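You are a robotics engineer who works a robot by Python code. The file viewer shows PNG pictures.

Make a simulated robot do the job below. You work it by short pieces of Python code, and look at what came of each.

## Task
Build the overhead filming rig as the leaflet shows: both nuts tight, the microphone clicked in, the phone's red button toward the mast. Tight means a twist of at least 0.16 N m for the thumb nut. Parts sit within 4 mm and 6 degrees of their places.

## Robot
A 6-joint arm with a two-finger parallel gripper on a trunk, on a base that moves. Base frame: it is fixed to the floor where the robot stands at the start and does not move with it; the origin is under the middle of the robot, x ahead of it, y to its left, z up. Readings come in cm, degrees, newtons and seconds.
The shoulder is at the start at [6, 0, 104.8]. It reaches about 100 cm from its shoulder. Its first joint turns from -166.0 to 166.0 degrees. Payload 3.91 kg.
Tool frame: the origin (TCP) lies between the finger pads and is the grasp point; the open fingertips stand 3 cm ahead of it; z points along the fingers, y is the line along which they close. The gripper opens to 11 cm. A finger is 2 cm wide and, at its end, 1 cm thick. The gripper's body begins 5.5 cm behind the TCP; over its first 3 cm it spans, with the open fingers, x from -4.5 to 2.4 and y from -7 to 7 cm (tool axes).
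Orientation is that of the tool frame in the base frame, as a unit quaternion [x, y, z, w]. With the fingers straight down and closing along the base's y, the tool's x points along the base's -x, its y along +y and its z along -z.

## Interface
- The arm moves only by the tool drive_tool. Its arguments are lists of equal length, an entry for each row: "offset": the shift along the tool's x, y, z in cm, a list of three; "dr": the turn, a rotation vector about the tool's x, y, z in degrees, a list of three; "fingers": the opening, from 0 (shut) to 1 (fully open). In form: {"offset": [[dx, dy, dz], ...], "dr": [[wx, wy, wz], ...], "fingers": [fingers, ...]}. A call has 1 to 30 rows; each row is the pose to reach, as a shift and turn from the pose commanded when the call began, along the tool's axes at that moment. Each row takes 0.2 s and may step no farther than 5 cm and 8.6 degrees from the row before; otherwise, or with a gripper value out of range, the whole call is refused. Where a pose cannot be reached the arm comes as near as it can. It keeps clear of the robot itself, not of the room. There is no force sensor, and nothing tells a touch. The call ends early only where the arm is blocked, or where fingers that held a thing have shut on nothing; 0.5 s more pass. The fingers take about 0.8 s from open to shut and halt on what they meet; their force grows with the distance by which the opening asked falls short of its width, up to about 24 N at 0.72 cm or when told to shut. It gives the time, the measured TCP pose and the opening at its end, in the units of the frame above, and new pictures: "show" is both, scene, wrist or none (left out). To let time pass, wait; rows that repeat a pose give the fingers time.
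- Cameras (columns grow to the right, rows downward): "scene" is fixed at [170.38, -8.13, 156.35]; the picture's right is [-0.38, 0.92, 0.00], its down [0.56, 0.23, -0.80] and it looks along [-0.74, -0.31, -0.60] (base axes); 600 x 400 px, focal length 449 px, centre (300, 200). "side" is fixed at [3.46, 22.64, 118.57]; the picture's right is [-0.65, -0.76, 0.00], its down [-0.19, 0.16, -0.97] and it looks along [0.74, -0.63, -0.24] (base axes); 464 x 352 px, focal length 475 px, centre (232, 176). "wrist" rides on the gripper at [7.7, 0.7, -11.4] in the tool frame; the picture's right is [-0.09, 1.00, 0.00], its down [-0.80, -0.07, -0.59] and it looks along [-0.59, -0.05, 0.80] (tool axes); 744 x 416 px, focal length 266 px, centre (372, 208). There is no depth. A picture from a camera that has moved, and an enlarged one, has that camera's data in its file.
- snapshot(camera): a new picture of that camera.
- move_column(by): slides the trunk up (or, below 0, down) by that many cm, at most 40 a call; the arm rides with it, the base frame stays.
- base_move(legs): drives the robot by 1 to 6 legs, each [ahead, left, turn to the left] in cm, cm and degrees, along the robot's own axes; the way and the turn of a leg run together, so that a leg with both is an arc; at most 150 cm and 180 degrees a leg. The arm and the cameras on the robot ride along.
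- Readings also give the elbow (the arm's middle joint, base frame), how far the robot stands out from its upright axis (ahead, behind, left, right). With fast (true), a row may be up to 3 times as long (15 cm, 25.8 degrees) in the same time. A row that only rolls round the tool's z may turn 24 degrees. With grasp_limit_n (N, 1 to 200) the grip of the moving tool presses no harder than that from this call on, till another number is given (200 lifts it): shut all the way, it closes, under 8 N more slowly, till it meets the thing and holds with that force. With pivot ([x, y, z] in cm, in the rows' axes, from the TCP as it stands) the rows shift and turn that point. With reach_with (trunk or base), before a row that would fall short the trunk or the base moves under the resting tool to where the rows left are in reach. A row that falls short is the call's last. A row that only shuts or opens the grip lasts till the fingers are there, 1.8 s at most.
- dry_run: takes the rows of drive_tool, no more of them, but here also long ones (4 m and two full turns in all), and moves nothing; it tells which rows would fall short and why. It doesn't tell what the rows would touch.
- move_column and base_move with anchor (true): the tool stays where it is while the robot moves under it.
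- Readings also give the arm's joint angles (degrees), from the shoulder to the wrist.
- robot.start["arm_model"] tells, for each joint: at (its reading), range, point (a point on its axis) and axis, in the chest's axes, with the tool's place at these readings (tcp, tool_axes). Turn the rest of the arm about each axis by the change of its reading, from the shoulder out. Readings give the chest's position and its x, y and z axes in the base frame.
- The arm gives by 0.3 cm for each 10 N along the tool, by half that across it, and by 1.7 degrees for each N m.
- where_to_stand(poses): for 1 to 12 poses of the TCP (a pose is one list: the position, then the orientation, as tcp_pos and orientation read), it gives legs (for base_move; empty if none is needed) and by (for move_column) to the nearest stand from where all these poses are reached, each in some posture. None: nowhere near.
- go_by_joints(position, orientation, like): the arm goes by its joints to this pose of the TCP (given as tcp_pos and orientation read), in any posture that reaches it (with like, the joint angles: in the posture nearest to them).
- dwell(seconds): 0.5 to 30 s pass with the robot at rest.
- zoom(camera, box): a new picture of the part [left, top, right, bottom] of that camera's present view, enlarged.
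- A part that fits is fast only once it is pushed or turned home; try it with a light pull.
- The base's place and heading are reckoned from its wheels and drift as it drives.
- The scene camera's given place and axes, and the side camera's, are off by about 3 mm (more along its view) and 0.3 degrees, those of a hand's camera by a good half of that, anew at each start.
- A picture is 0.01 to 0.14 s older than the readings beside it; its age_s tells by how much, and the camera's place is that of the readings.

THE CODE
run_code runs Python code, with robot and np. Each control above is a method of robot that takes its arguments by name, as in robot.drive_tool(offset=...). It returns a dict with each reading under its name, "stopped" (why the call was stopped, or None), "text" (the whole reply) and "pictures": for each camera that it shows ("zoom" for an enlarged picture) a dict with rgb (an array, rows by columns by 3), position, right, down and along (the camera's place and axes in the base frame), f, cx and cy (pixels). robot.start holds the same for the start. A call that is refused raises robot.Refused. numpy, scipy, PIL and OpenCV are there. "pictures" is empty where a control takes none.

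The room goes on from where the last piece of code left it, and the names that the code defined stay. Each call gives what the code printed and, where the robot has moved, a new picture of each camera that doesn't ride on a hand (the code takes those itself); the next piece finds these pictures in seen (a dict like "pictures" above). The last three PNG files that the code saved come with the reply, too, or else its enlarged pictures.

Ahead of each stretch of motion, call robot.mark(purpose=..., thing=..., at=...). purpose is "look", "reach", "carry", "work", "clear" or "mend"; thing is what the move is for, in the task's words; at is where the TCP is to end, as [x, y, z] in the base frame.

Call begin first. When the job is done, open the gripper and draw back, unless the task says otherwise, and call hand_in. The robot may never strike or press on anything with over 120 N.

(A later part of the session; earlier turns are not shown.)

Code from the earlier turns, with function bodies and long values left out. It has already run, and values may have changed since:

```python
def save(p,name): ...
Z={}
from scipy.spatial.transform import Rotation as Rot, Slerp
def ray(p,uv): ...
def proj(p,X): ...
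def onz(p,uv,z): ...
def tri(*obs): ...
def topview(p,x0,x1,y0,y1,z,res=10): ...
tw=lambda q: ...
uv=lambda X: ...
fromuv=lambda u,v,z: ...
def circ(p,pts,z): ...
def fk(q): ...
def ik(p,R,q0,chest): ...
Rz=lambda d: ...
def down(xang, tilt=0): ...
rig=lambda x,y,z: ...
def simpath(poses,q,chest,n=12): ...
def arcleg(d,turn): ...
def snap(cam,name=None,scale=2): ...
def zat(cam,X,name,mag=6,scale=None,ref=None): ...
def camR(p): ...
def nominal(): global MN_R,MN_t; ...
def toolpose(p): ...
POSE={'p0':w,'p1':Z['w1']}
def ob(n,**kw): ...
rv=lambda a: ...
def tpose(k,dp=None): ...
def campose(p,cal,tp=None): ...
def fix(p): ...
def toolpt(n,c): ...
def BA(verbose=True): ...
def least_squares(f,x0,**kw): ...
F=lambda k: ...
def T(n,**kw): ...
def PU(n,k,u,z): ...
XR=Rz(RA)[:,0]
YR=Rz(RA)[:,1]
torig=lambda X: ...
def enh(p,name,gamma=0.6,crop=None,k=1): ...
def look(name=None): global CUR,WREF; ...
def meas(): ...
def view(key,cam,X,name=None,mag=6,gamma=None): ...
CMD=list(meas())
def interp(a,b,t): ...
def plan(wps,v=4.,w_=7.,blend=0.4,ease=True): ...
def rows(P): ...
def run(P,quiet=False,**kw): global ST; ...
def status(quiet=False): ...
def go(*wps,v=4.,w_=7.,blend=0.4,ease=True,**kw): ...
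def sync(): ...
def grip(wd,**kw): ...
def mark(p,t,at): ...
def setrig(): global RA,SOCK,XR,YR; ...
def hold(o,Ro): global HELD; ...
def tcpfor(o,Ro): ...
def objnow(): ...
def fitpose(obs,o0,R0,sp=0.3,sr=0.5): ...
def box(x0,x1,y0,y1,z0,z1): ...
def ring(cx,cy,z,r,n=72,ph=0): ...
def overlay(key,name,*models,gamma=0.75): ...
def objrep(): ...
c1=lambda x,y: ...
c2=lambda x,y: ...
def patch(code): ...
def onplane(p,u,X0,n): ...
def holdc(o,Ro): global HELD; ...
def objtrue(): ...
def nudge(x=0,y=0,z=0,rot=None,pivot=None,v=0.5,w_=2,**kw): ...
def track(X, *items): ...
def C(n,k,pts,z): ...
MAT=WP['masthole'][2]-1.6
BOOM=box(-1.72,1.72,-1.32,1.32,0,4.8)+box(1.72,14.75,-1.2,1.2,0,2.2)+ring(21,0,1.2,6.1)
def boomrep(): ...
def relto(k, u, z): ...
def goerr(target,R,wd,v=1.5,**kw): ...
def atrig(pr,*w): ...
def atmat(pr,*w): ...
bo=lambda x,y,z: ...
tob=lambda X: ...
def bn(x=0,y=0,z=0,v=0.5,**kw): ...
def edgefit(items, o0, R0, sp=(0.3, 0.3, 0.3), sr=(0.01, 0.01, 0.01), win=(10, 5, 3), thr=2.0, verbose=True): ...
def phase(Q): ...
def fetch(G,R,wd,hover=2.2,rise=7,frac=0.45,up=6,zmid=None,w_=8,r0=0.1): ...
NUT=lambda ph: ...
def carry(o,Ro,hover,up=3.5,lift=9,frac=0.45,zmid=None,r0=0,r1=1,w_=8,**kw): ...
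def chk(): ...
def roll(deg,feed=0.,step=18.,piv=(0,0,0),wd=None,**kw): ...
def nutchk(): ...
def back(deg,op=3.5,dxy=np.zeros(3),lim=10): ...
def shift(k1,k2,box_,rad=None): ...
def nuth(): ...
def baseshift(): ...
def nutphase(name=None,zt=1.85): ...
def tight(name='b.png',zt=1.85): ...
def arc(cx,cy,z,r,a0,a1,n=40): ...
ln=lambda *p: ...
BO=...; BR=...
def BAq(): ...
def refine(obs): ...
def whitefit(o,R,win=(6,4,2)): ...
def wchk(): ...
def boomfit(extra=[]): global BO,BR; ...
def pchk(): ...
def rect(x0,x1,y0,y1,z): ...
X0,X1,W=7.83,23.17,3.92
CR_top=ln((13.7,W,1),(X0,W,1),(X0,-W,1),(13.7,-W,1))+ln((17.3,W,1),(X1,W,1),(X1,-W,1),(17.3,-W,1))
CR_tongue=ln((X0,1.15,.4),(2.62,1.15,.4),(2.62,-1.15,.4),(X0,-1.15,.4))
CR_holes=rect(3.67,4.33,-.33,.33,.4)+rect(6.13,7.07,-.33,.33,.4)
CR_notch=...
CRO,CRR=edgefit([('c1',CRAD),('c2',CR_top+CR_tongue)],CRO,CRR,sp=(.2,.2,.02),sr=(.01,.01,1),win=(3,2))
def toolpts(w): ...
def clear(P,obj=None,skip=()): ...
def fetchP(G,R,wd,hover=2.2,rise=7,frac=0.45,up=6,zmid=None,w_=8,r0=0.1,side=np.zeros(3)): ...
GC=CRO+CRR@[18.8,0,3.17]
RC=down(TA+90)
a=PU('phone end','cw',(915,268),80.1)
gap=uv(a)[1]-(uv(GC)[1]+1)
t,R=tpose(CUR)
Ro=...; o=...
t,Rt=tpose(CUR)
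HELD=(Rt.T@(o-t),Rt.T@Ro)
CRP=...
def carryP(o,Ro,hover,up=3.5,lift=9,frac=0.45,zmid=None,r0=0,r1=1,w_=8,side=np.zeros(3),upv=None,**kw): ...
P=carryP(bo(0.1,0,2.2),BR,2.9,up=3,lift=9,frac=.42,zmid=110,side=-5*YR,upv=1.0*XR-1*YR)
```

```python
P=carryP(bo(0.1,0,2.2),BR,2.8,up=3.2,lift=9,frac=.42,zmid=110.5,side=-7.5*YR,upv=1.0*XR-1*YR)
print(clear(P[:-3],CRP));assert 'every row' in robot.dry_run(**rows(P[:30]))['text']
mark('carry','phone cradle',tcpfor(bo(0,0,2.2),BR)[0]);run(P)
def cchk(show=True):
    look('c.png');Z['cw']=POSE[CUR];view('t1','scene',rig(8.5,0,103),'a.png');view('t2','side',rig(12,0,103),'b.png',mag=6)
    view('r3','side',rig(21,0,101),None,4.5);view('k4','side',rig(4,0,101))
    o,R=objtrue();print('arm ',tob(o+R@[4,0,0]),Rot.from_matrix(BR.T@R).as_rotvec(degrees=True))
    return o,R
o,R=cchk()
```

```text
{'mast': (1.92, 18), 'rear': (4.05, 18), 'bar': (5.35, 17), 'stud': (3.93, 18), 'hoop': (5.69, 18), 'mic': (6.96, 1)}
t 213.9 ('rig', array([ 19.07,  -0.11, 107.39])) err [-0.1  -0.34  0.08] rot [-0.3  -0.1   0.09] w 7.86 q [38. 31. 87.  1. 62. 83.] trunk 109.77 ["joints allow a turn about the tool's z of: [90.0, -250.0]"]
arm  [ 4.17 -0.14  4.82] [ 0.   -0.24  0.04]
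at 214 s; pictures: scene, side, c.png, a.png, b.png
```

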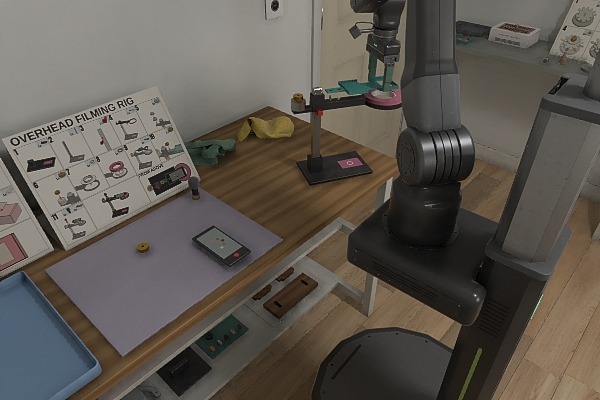

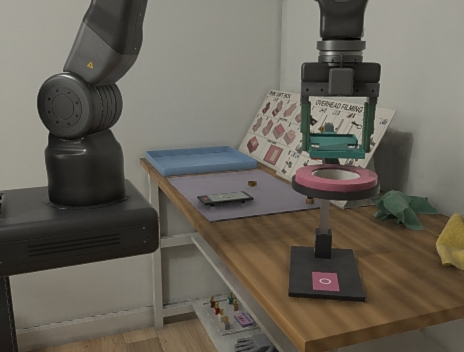

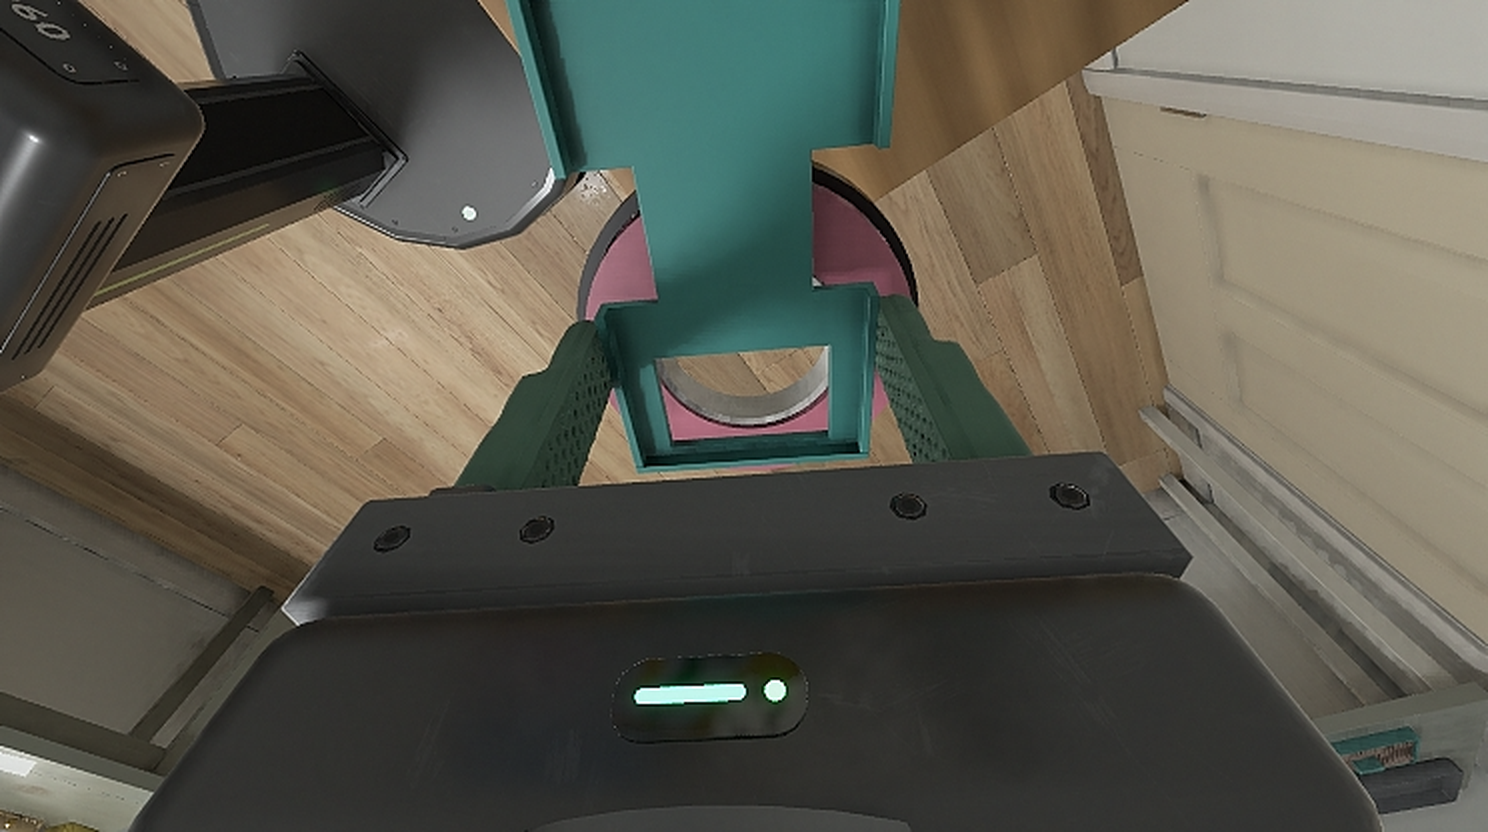

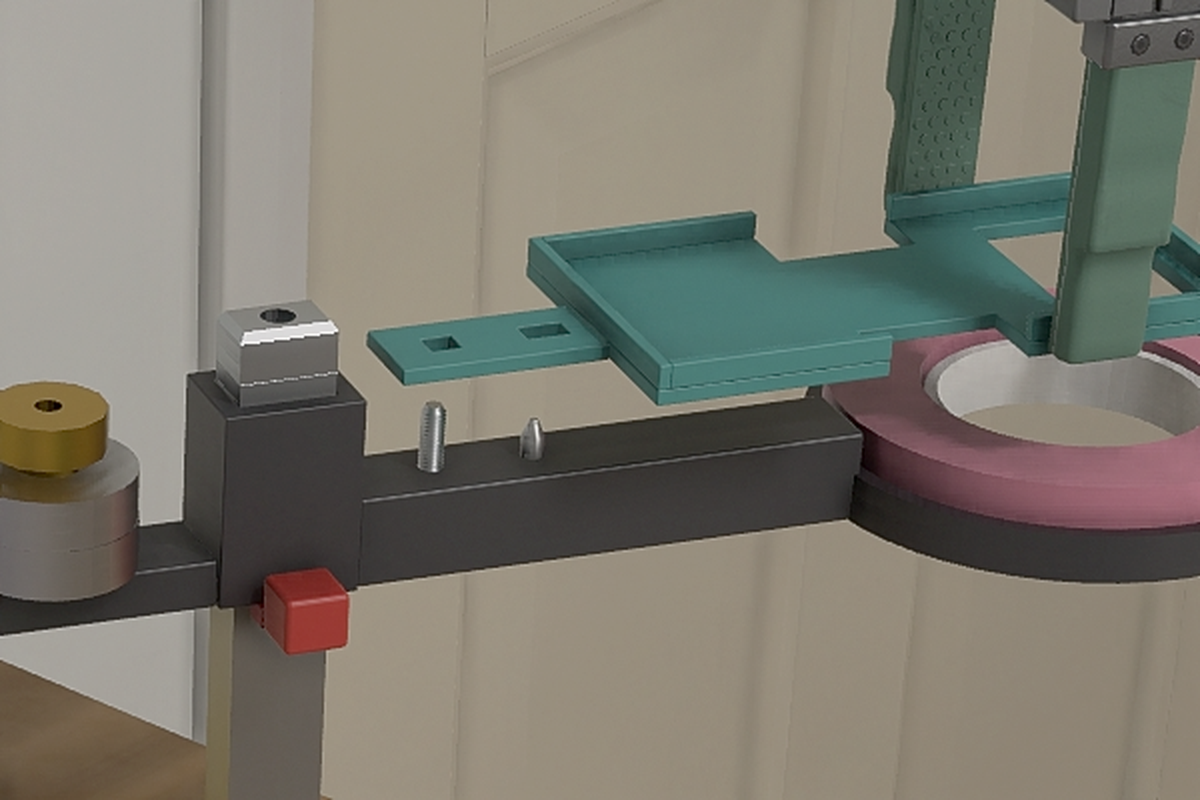

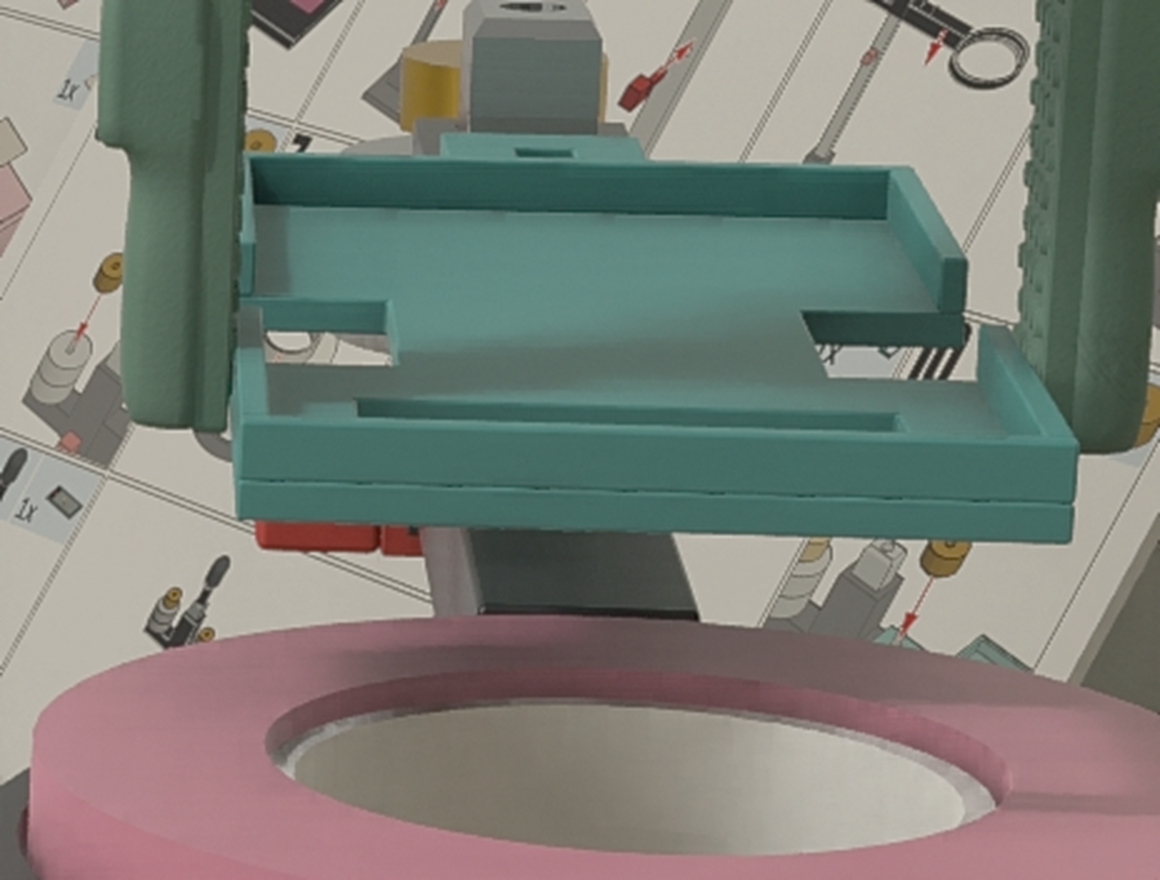

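```python
CS1=ln((13.7,W,1),(X0,W,1),(X0,W,0))+ln((X0,-W,0),(13.7,-W,0))+ln((7.4,1.15,.4),(2.62,1.15,.4),(2.62,1.15,0),(2.62,-1.15,0),(X0,-1.15,0))+CR_holes+ln((17.3,W,1),(22,W,1))+ln((13.7,2.22,.4),(17.3,2.22,.4))
CS2=ln((X0,-W+.3,1),(X0,W,1),(13.7,W,1),(13.7,W,0))+ln((X1,W,1),(X1,W,0),(X1,-W,0),(X1,-W,1))+ln((4.3,1.15,.4),(2.62,1.15,.4),(2.62,-1.15,.4),(4.3,-1.15,.4))+ln((3.67,-.33,.4),(3.67,.33,.4))
def cfit(o,R):
    o,R=edgefit([('t1',CS1),('t2',CS2)],o,R,sp=(.3,.3,.3),sr=(.5,.5,.5),win=(7,4,2))
    h=tob(o+R@[4,0,0]);e=Rot.from_matrix(BR.T@R).as_rotvec(degrees=True);print('fixed hole1',h,'hole2',tob(o+R@[6.6,0,0]),'grip',tob(o+R@[18.8,0,0]),e);return o,R,h,e
o,R,h,e=cfit(o,R)
STUD=ring(4,0,3.88,.2,16)+ring(4,0,2.2,.3,16)+ring(4,0,3.7,.3,16)+ring(6.6,0,2.2,.3,16)+ring(6.6,0,3.18,.1,12)
overlay('t1','a.png',(CS1,o,R),(STUD+BOOM,BO,BR));overlay('t2','b.png',(CS2,o,R),(STUD+BOOM,BO,BR))
Z['pa2']=Z['r3']
X=onplane(F('t1'),(434,403),BO,BR[:,1]);print('stud top',tob(X));X=onplane(F('t1'),(533,419),BO,BR[:,1]);print('cone top',tob(X))
```

```text
edgefit n [247, 179] inl 0.88 shift [0.024, 0.115, 0.17, 0.099, 0.02, -0.227]
fixed hole1 [ 4.19 -0.04  4.99] hole2 [ 6.79 -0.05  5.  ] grip [18.99 -0.09  5.05] [ 0.1  -0.22 -0.19]
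stud top [ 4.11 -0.    3.9 ]
cone top [ 6.68 -0.    3.18]
at 214 s; pictures: a.png, b.png
```

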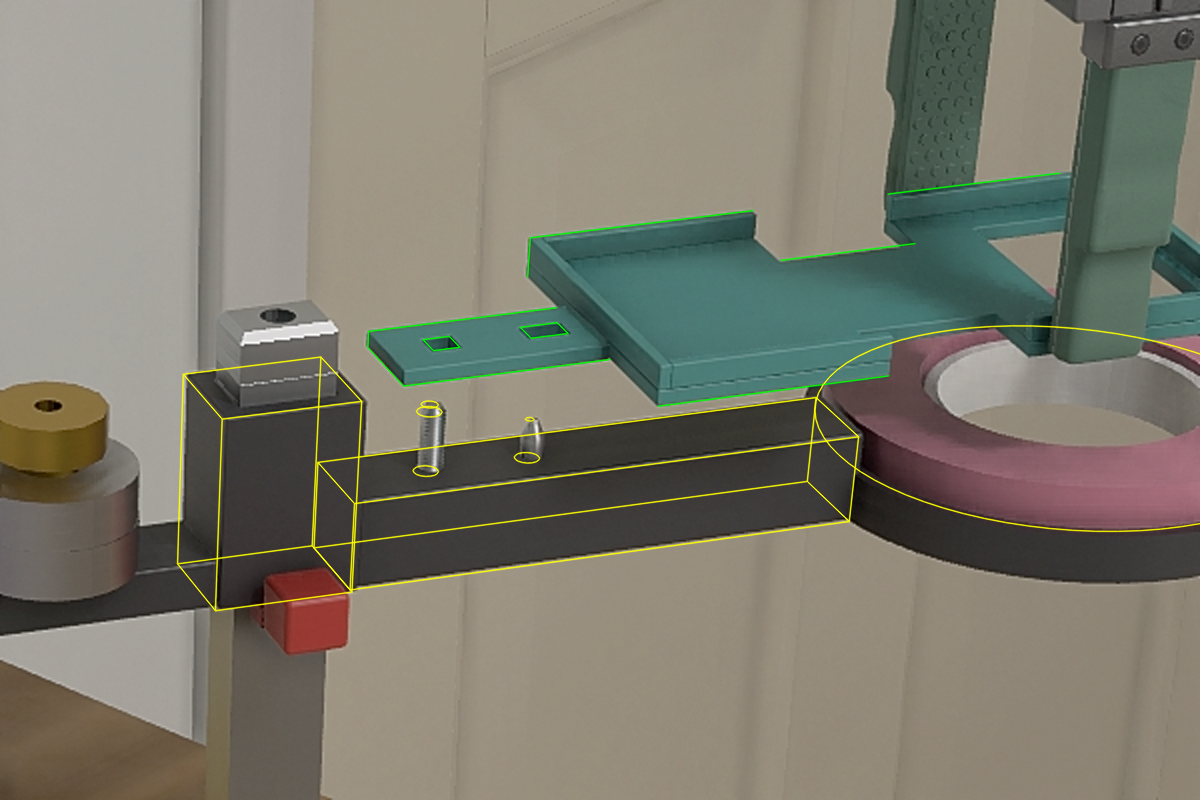

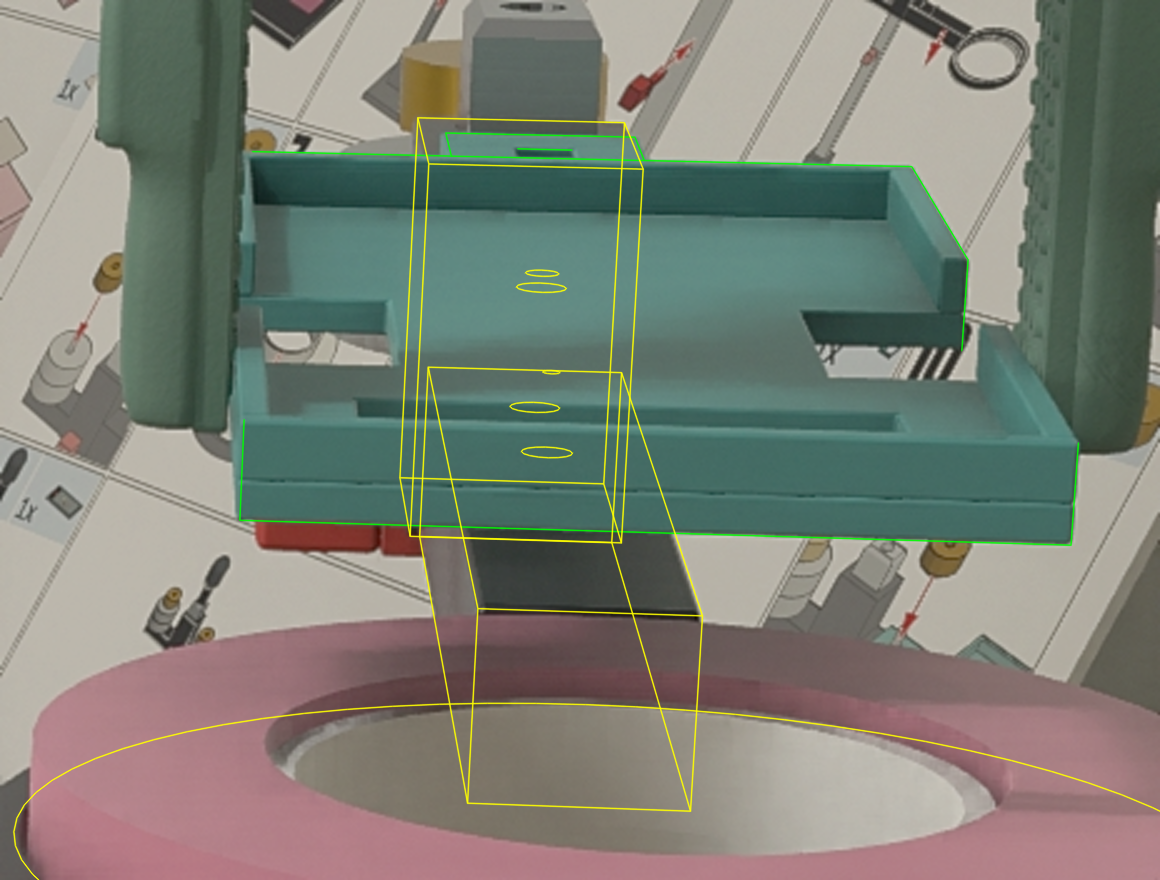

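```python
BS1=ln((-1.72,1.32,2.2),(-1.72,1.32,4.8),(-1.1,1.32,4.8))+ln((1.72,0.2,4.8),(1.72,-1.32,4.8),(1.72,-1.32,3.5))+ln((2.2,-1.2,0),(14.5,-1.2,0))+ln((2.8,1.2,2.2),(9.5,1.2,2.2))
BO,BR=edgefit([('t1',BS1),('r3',arc(21,0,0,6.5,-80,80)+arc(21,0,1.2,6.5,100,120)+arc(21,0,1.2,6.5,240,260))],BO,BR,sp=(.15,.005,.05),sr=(.02,.3,.2),win=(5,3,2));boomrep()
o,R,h,e=cfit(o,R)
X=onplane(F('t1'),(434,403),BO,BR[:,1]);print('stud top',tob(X))
overlay('t1','a.png',(CS1,o,R),(STUD+BS1,BO,BR))
```

```text
edgefit n [165, 158] inl 0.95 shift [0.09, 0.0, 0.04, 0.001, 0.022, 0.002]
boom [ 0.13  0.02 99.76] [ 0.02  1.07 -0.03] stud1 [ -5.38   0.02 104.66] stud2 [  4.2    0.01 103.56] hoop [ 21.15   0.   100.56]
edgefit n [248, 179] inl 0.87 shift [-0.001, 0.006, -0.001, 0.01, -0.003, -0.03]
fixed hole1 [ 4.1  -0.04  4.95] hole2 [ 6.7  -0.05  4.96] grip [18.9  -0.09  5.02] [ 0.11 -0.25 -0.22]
stud top [4.02 0.   3.87]
at 214 s; pictures: a.png
```

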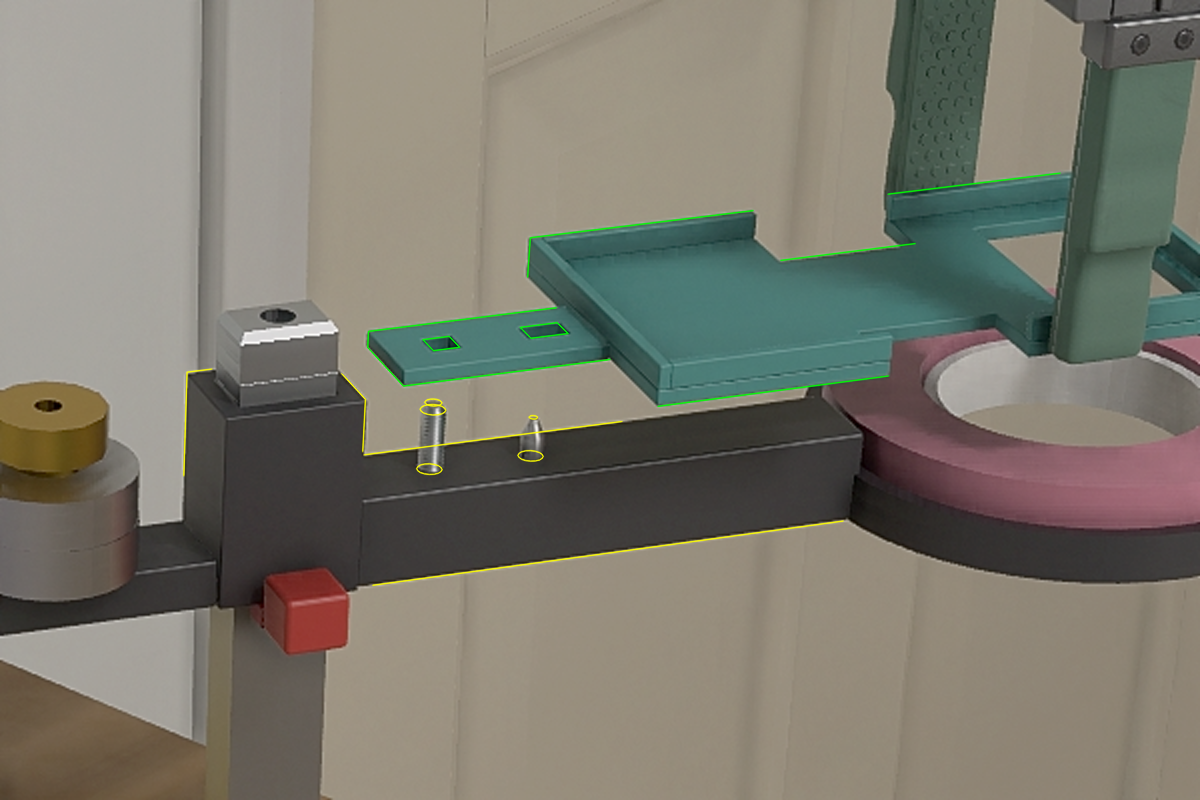

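```python
oa,Ra=objtrue();CB=(o-oa,R@Ra.T)
bn(-0.06,0.03,-0.9)
def cc():
    o,R=cchk();return cfit(o+CB[0],CB[1]@R)
o,R,h,e=cc()
```

```text
t 214.9 ('rig', array([ 19.08,   0.13, 106.74])) err [-0.01 -0.13  0.34] rot [-0.35 -0.08  0.1 ] w 7.86 q [38. 31. 88.  1. 61. 83.] trunk 109.77 ["joints allow a turn about the tool's z of: [90.0, -250.0]"]
arm  [4.1  0.1  4.15] [-0.05 -0.25  0.05]
edgefit n [242, 184] inl 0.85 shift [-0.011, -0.103, -0.204, 0.075, -0.003, 0.03]
fixed hole1 [4.11 0.1  4.11] hole2 [6.71 0.09 4.12] grip [18.91  0.05  4.17] [ 0.14 -0.24 -0.18]
at 215 s; pictures: scene, side, c.png, a.png, b.png
```

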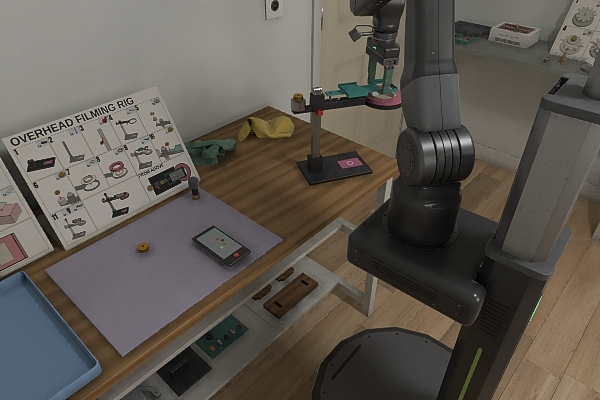

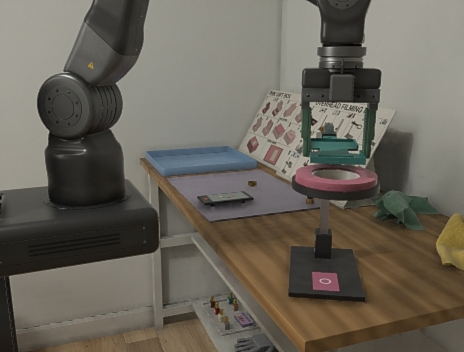

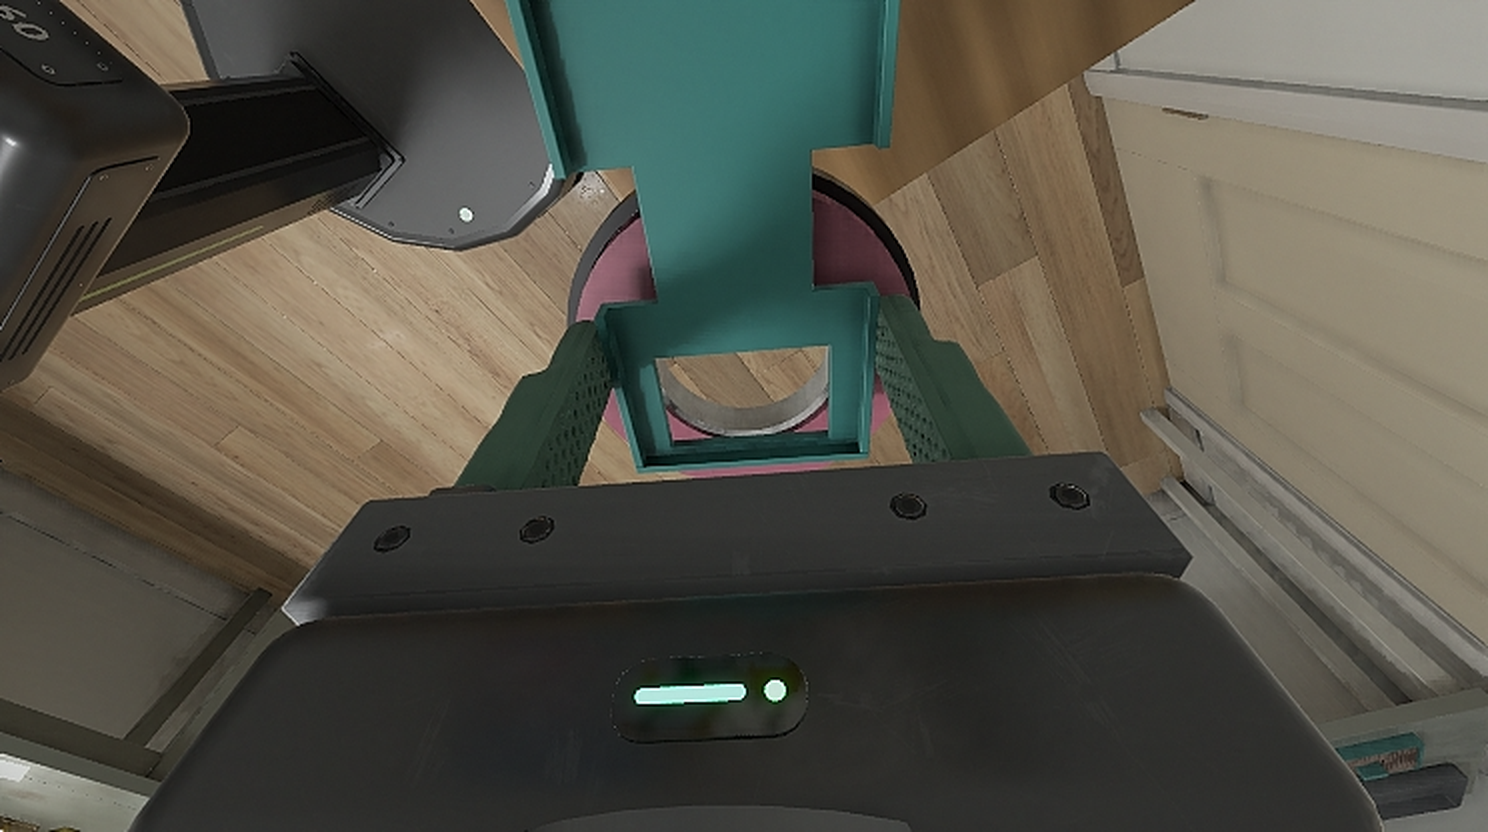

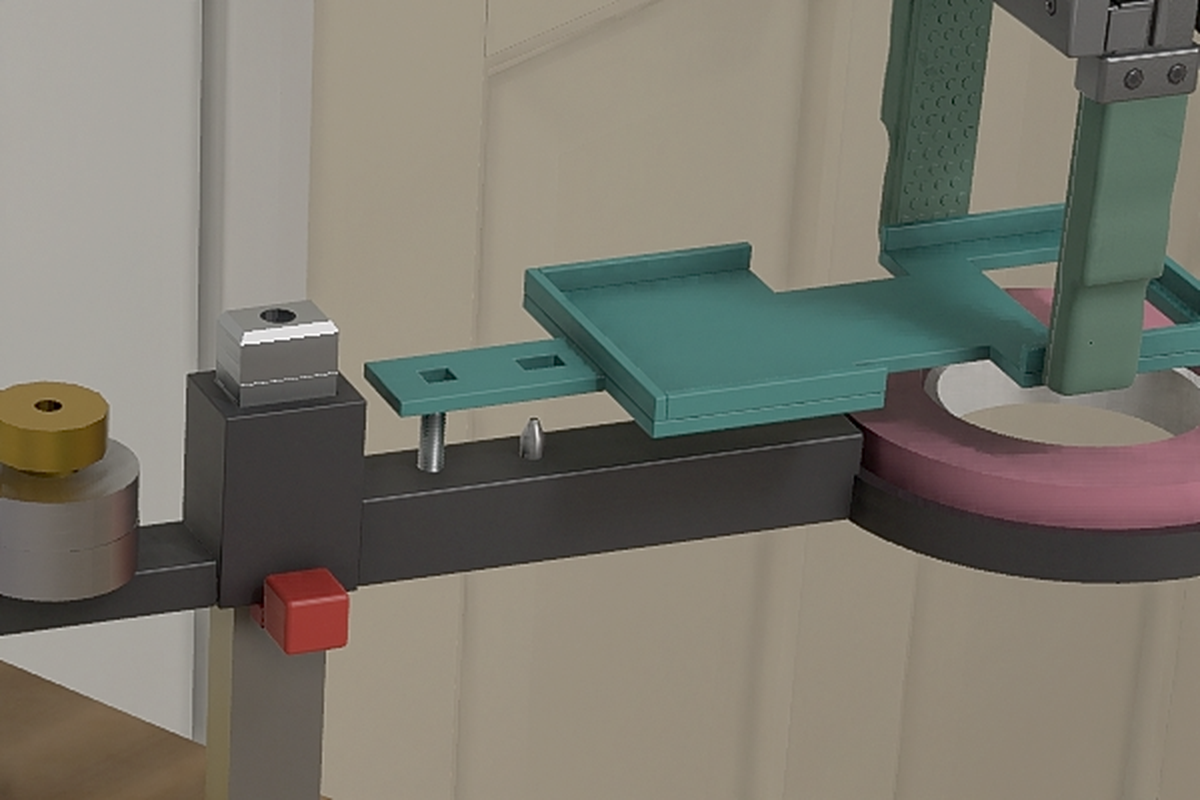

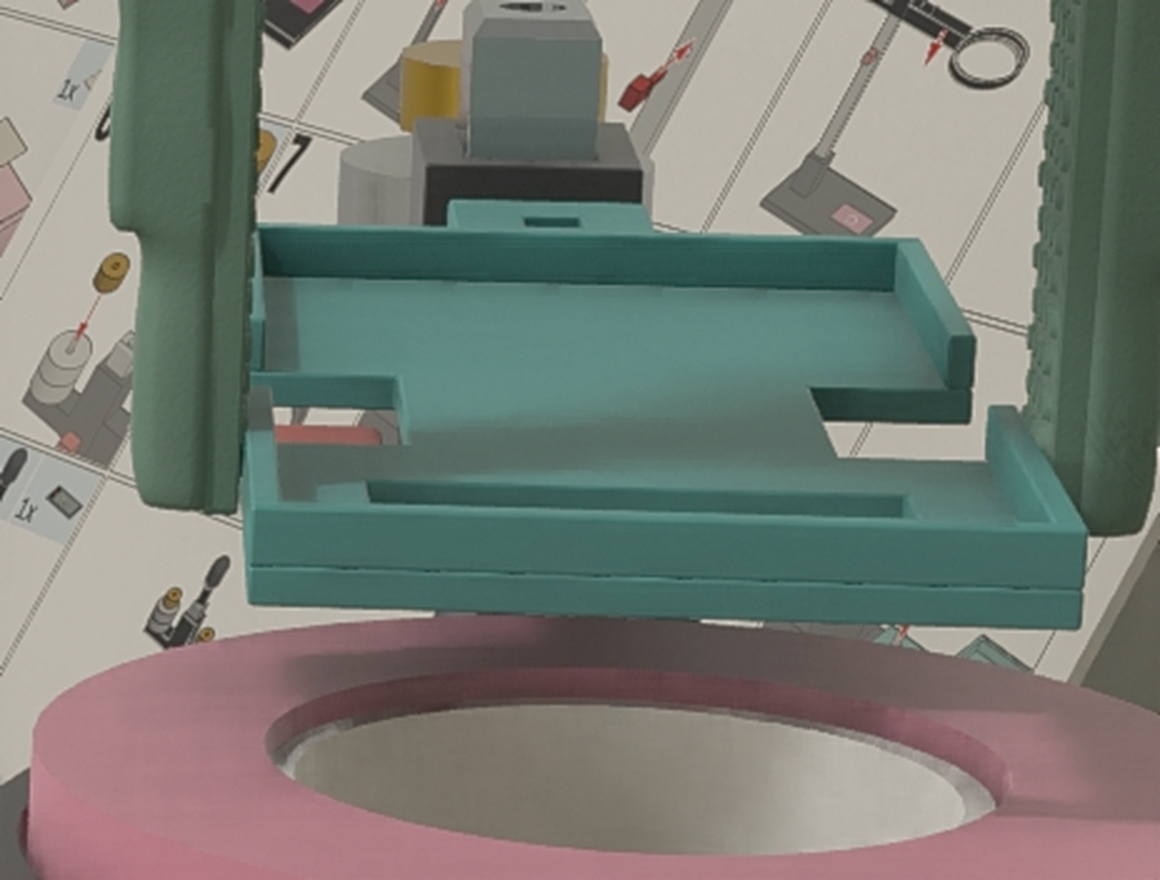

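```python
CB=(np.array([0,0,.05]),CB[1])
p0=CMD[0].copy()
go((p0+BR@[-.08,-.08,-.1],),(p0+BR@[-.08,-.08,-.75],),v=.25)
o,R,h,e=cc()
```

```text
t 215.9 ('rig', array([ 19.06,  -0.02, 106.14])) err [ 0.07 -0.2   0.48] rot [-0.36 -0.11  0.13] w 7.86 q [38. 32. 88.  1. 60. 83.] trunk 109.77 ["joints allow a turn about the tool's z of: [90.0, -250.0]"]
arm  [ 4.09 -0.06  3.53] [-0.06 -0.28  0.07]
edgefit n [238, 173] inl 0.84 shift [-0.166, 0.155, -0.095, 0.125, 0.034, -0.051]
fixed hole1 [3.93 0.07 3.49] hole2 [6.53 0.06 3.5 ] grip [18.73  0.01  3.54] [ 0.17 -0.23 -0.23]
at 216 s; pictures: scene, side, c.png, a.png, b.png
```

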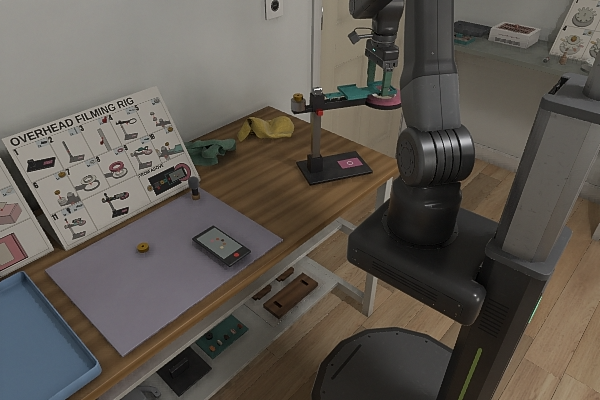

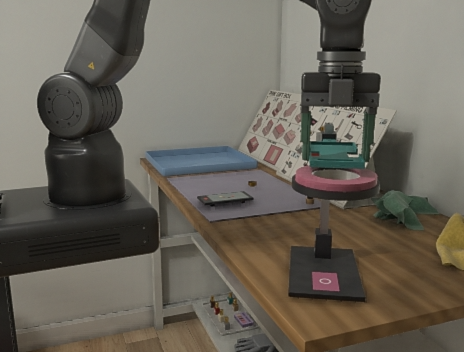

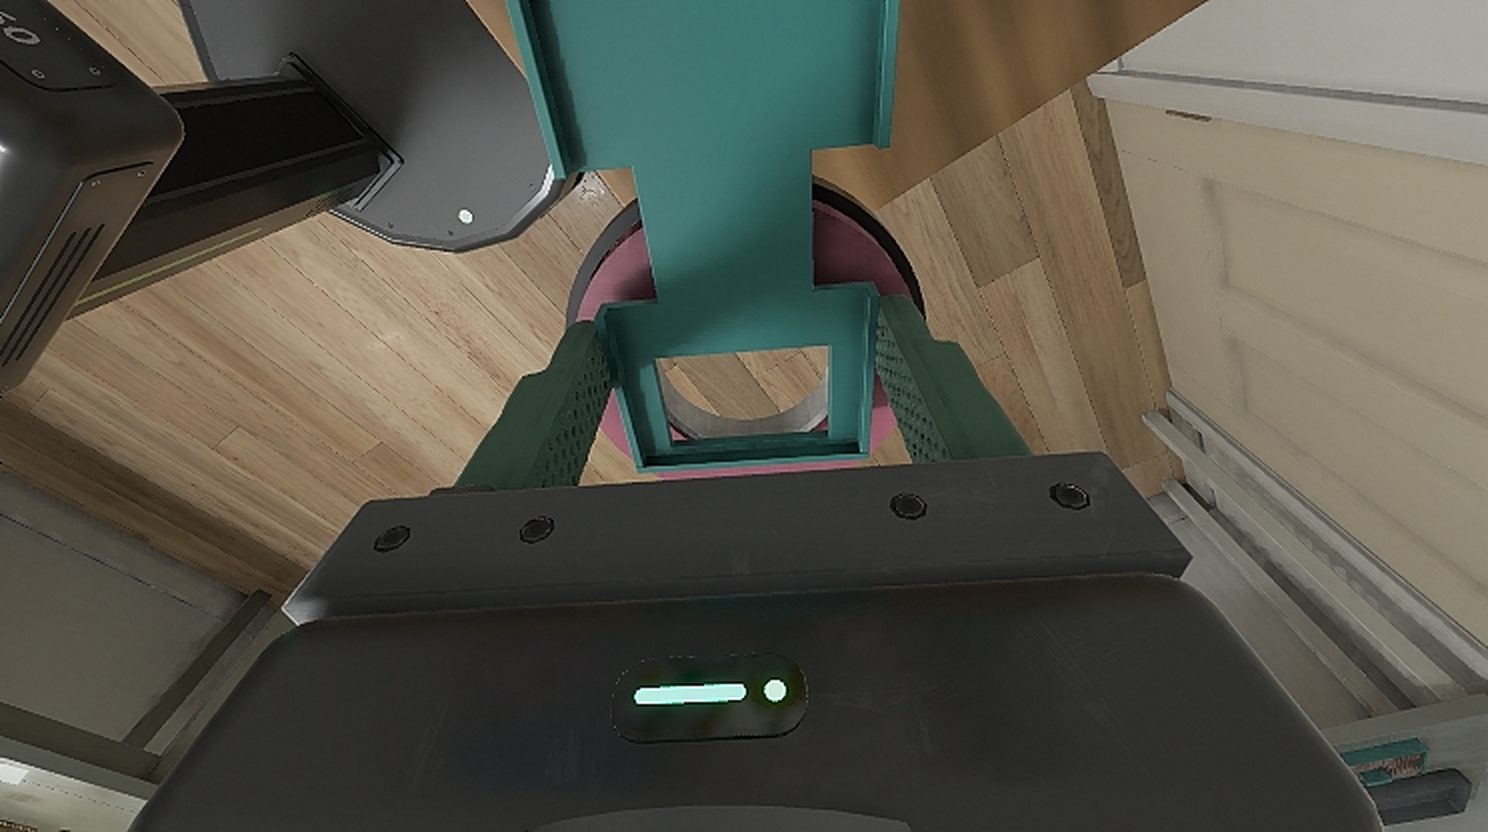

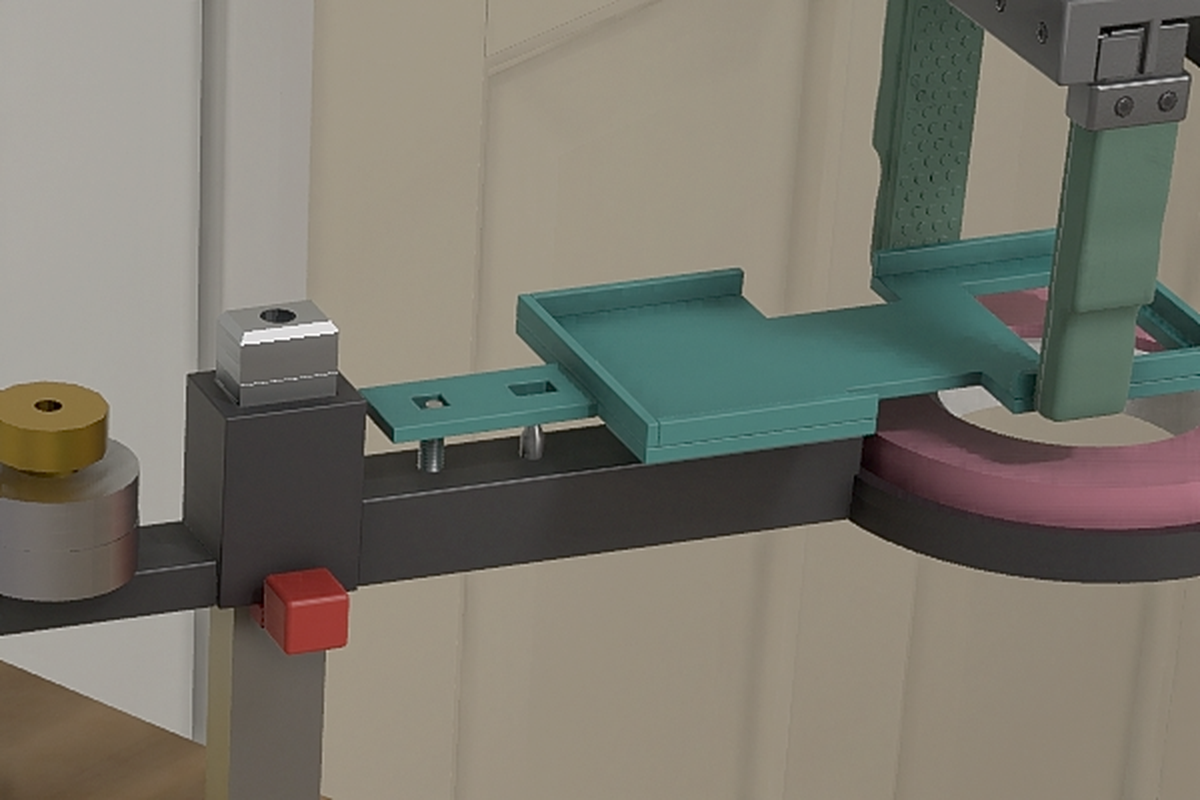

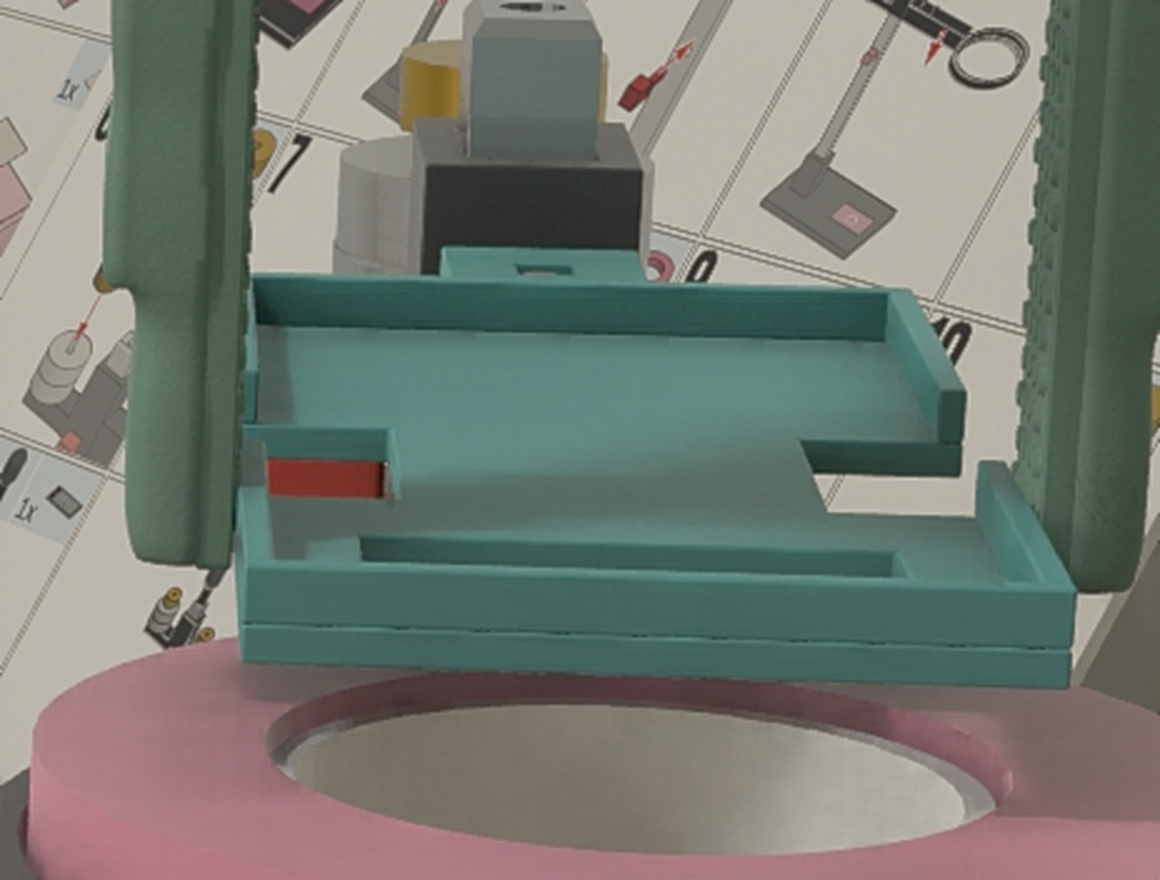

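```python
bn(0.04,-0.03,-1.25,v=.35)
o,R,h,e=cc();print(shift('pa2','r3',(80,640,1090,720),40))
```

```text
t 217.3 ('rig', array([ 18.95,  -0.07, 104.64])) err [-0.06 -0.22  0.24] rot [-0.24  0.23  0.05] w 7.86 q [38. 33. 89.  1. 58. 83.] trunk 109.78 ["joints allow a turn about the tool's z of: [90.0, -250.0]"]
arm  [ 3.99 -0.09  2.12] [0.06 0.06 0.  ]
edgefit n [234, 171] inl 0.80 shift [0.086, 0.048, 0.056, -0.008, 0.028, -0.015]
fixed hole1 [ 4.08 -0.06  2.23] hole2 [ 6.68 -0.08  2.22] grip [18.88 -0.13  2.2 ] [ 0.16  0.1  -0.27]
(array([-0.57,  4.52]), 0.99)
at 217 s; pictures: scene, side, c.png, a.png, b.png
```

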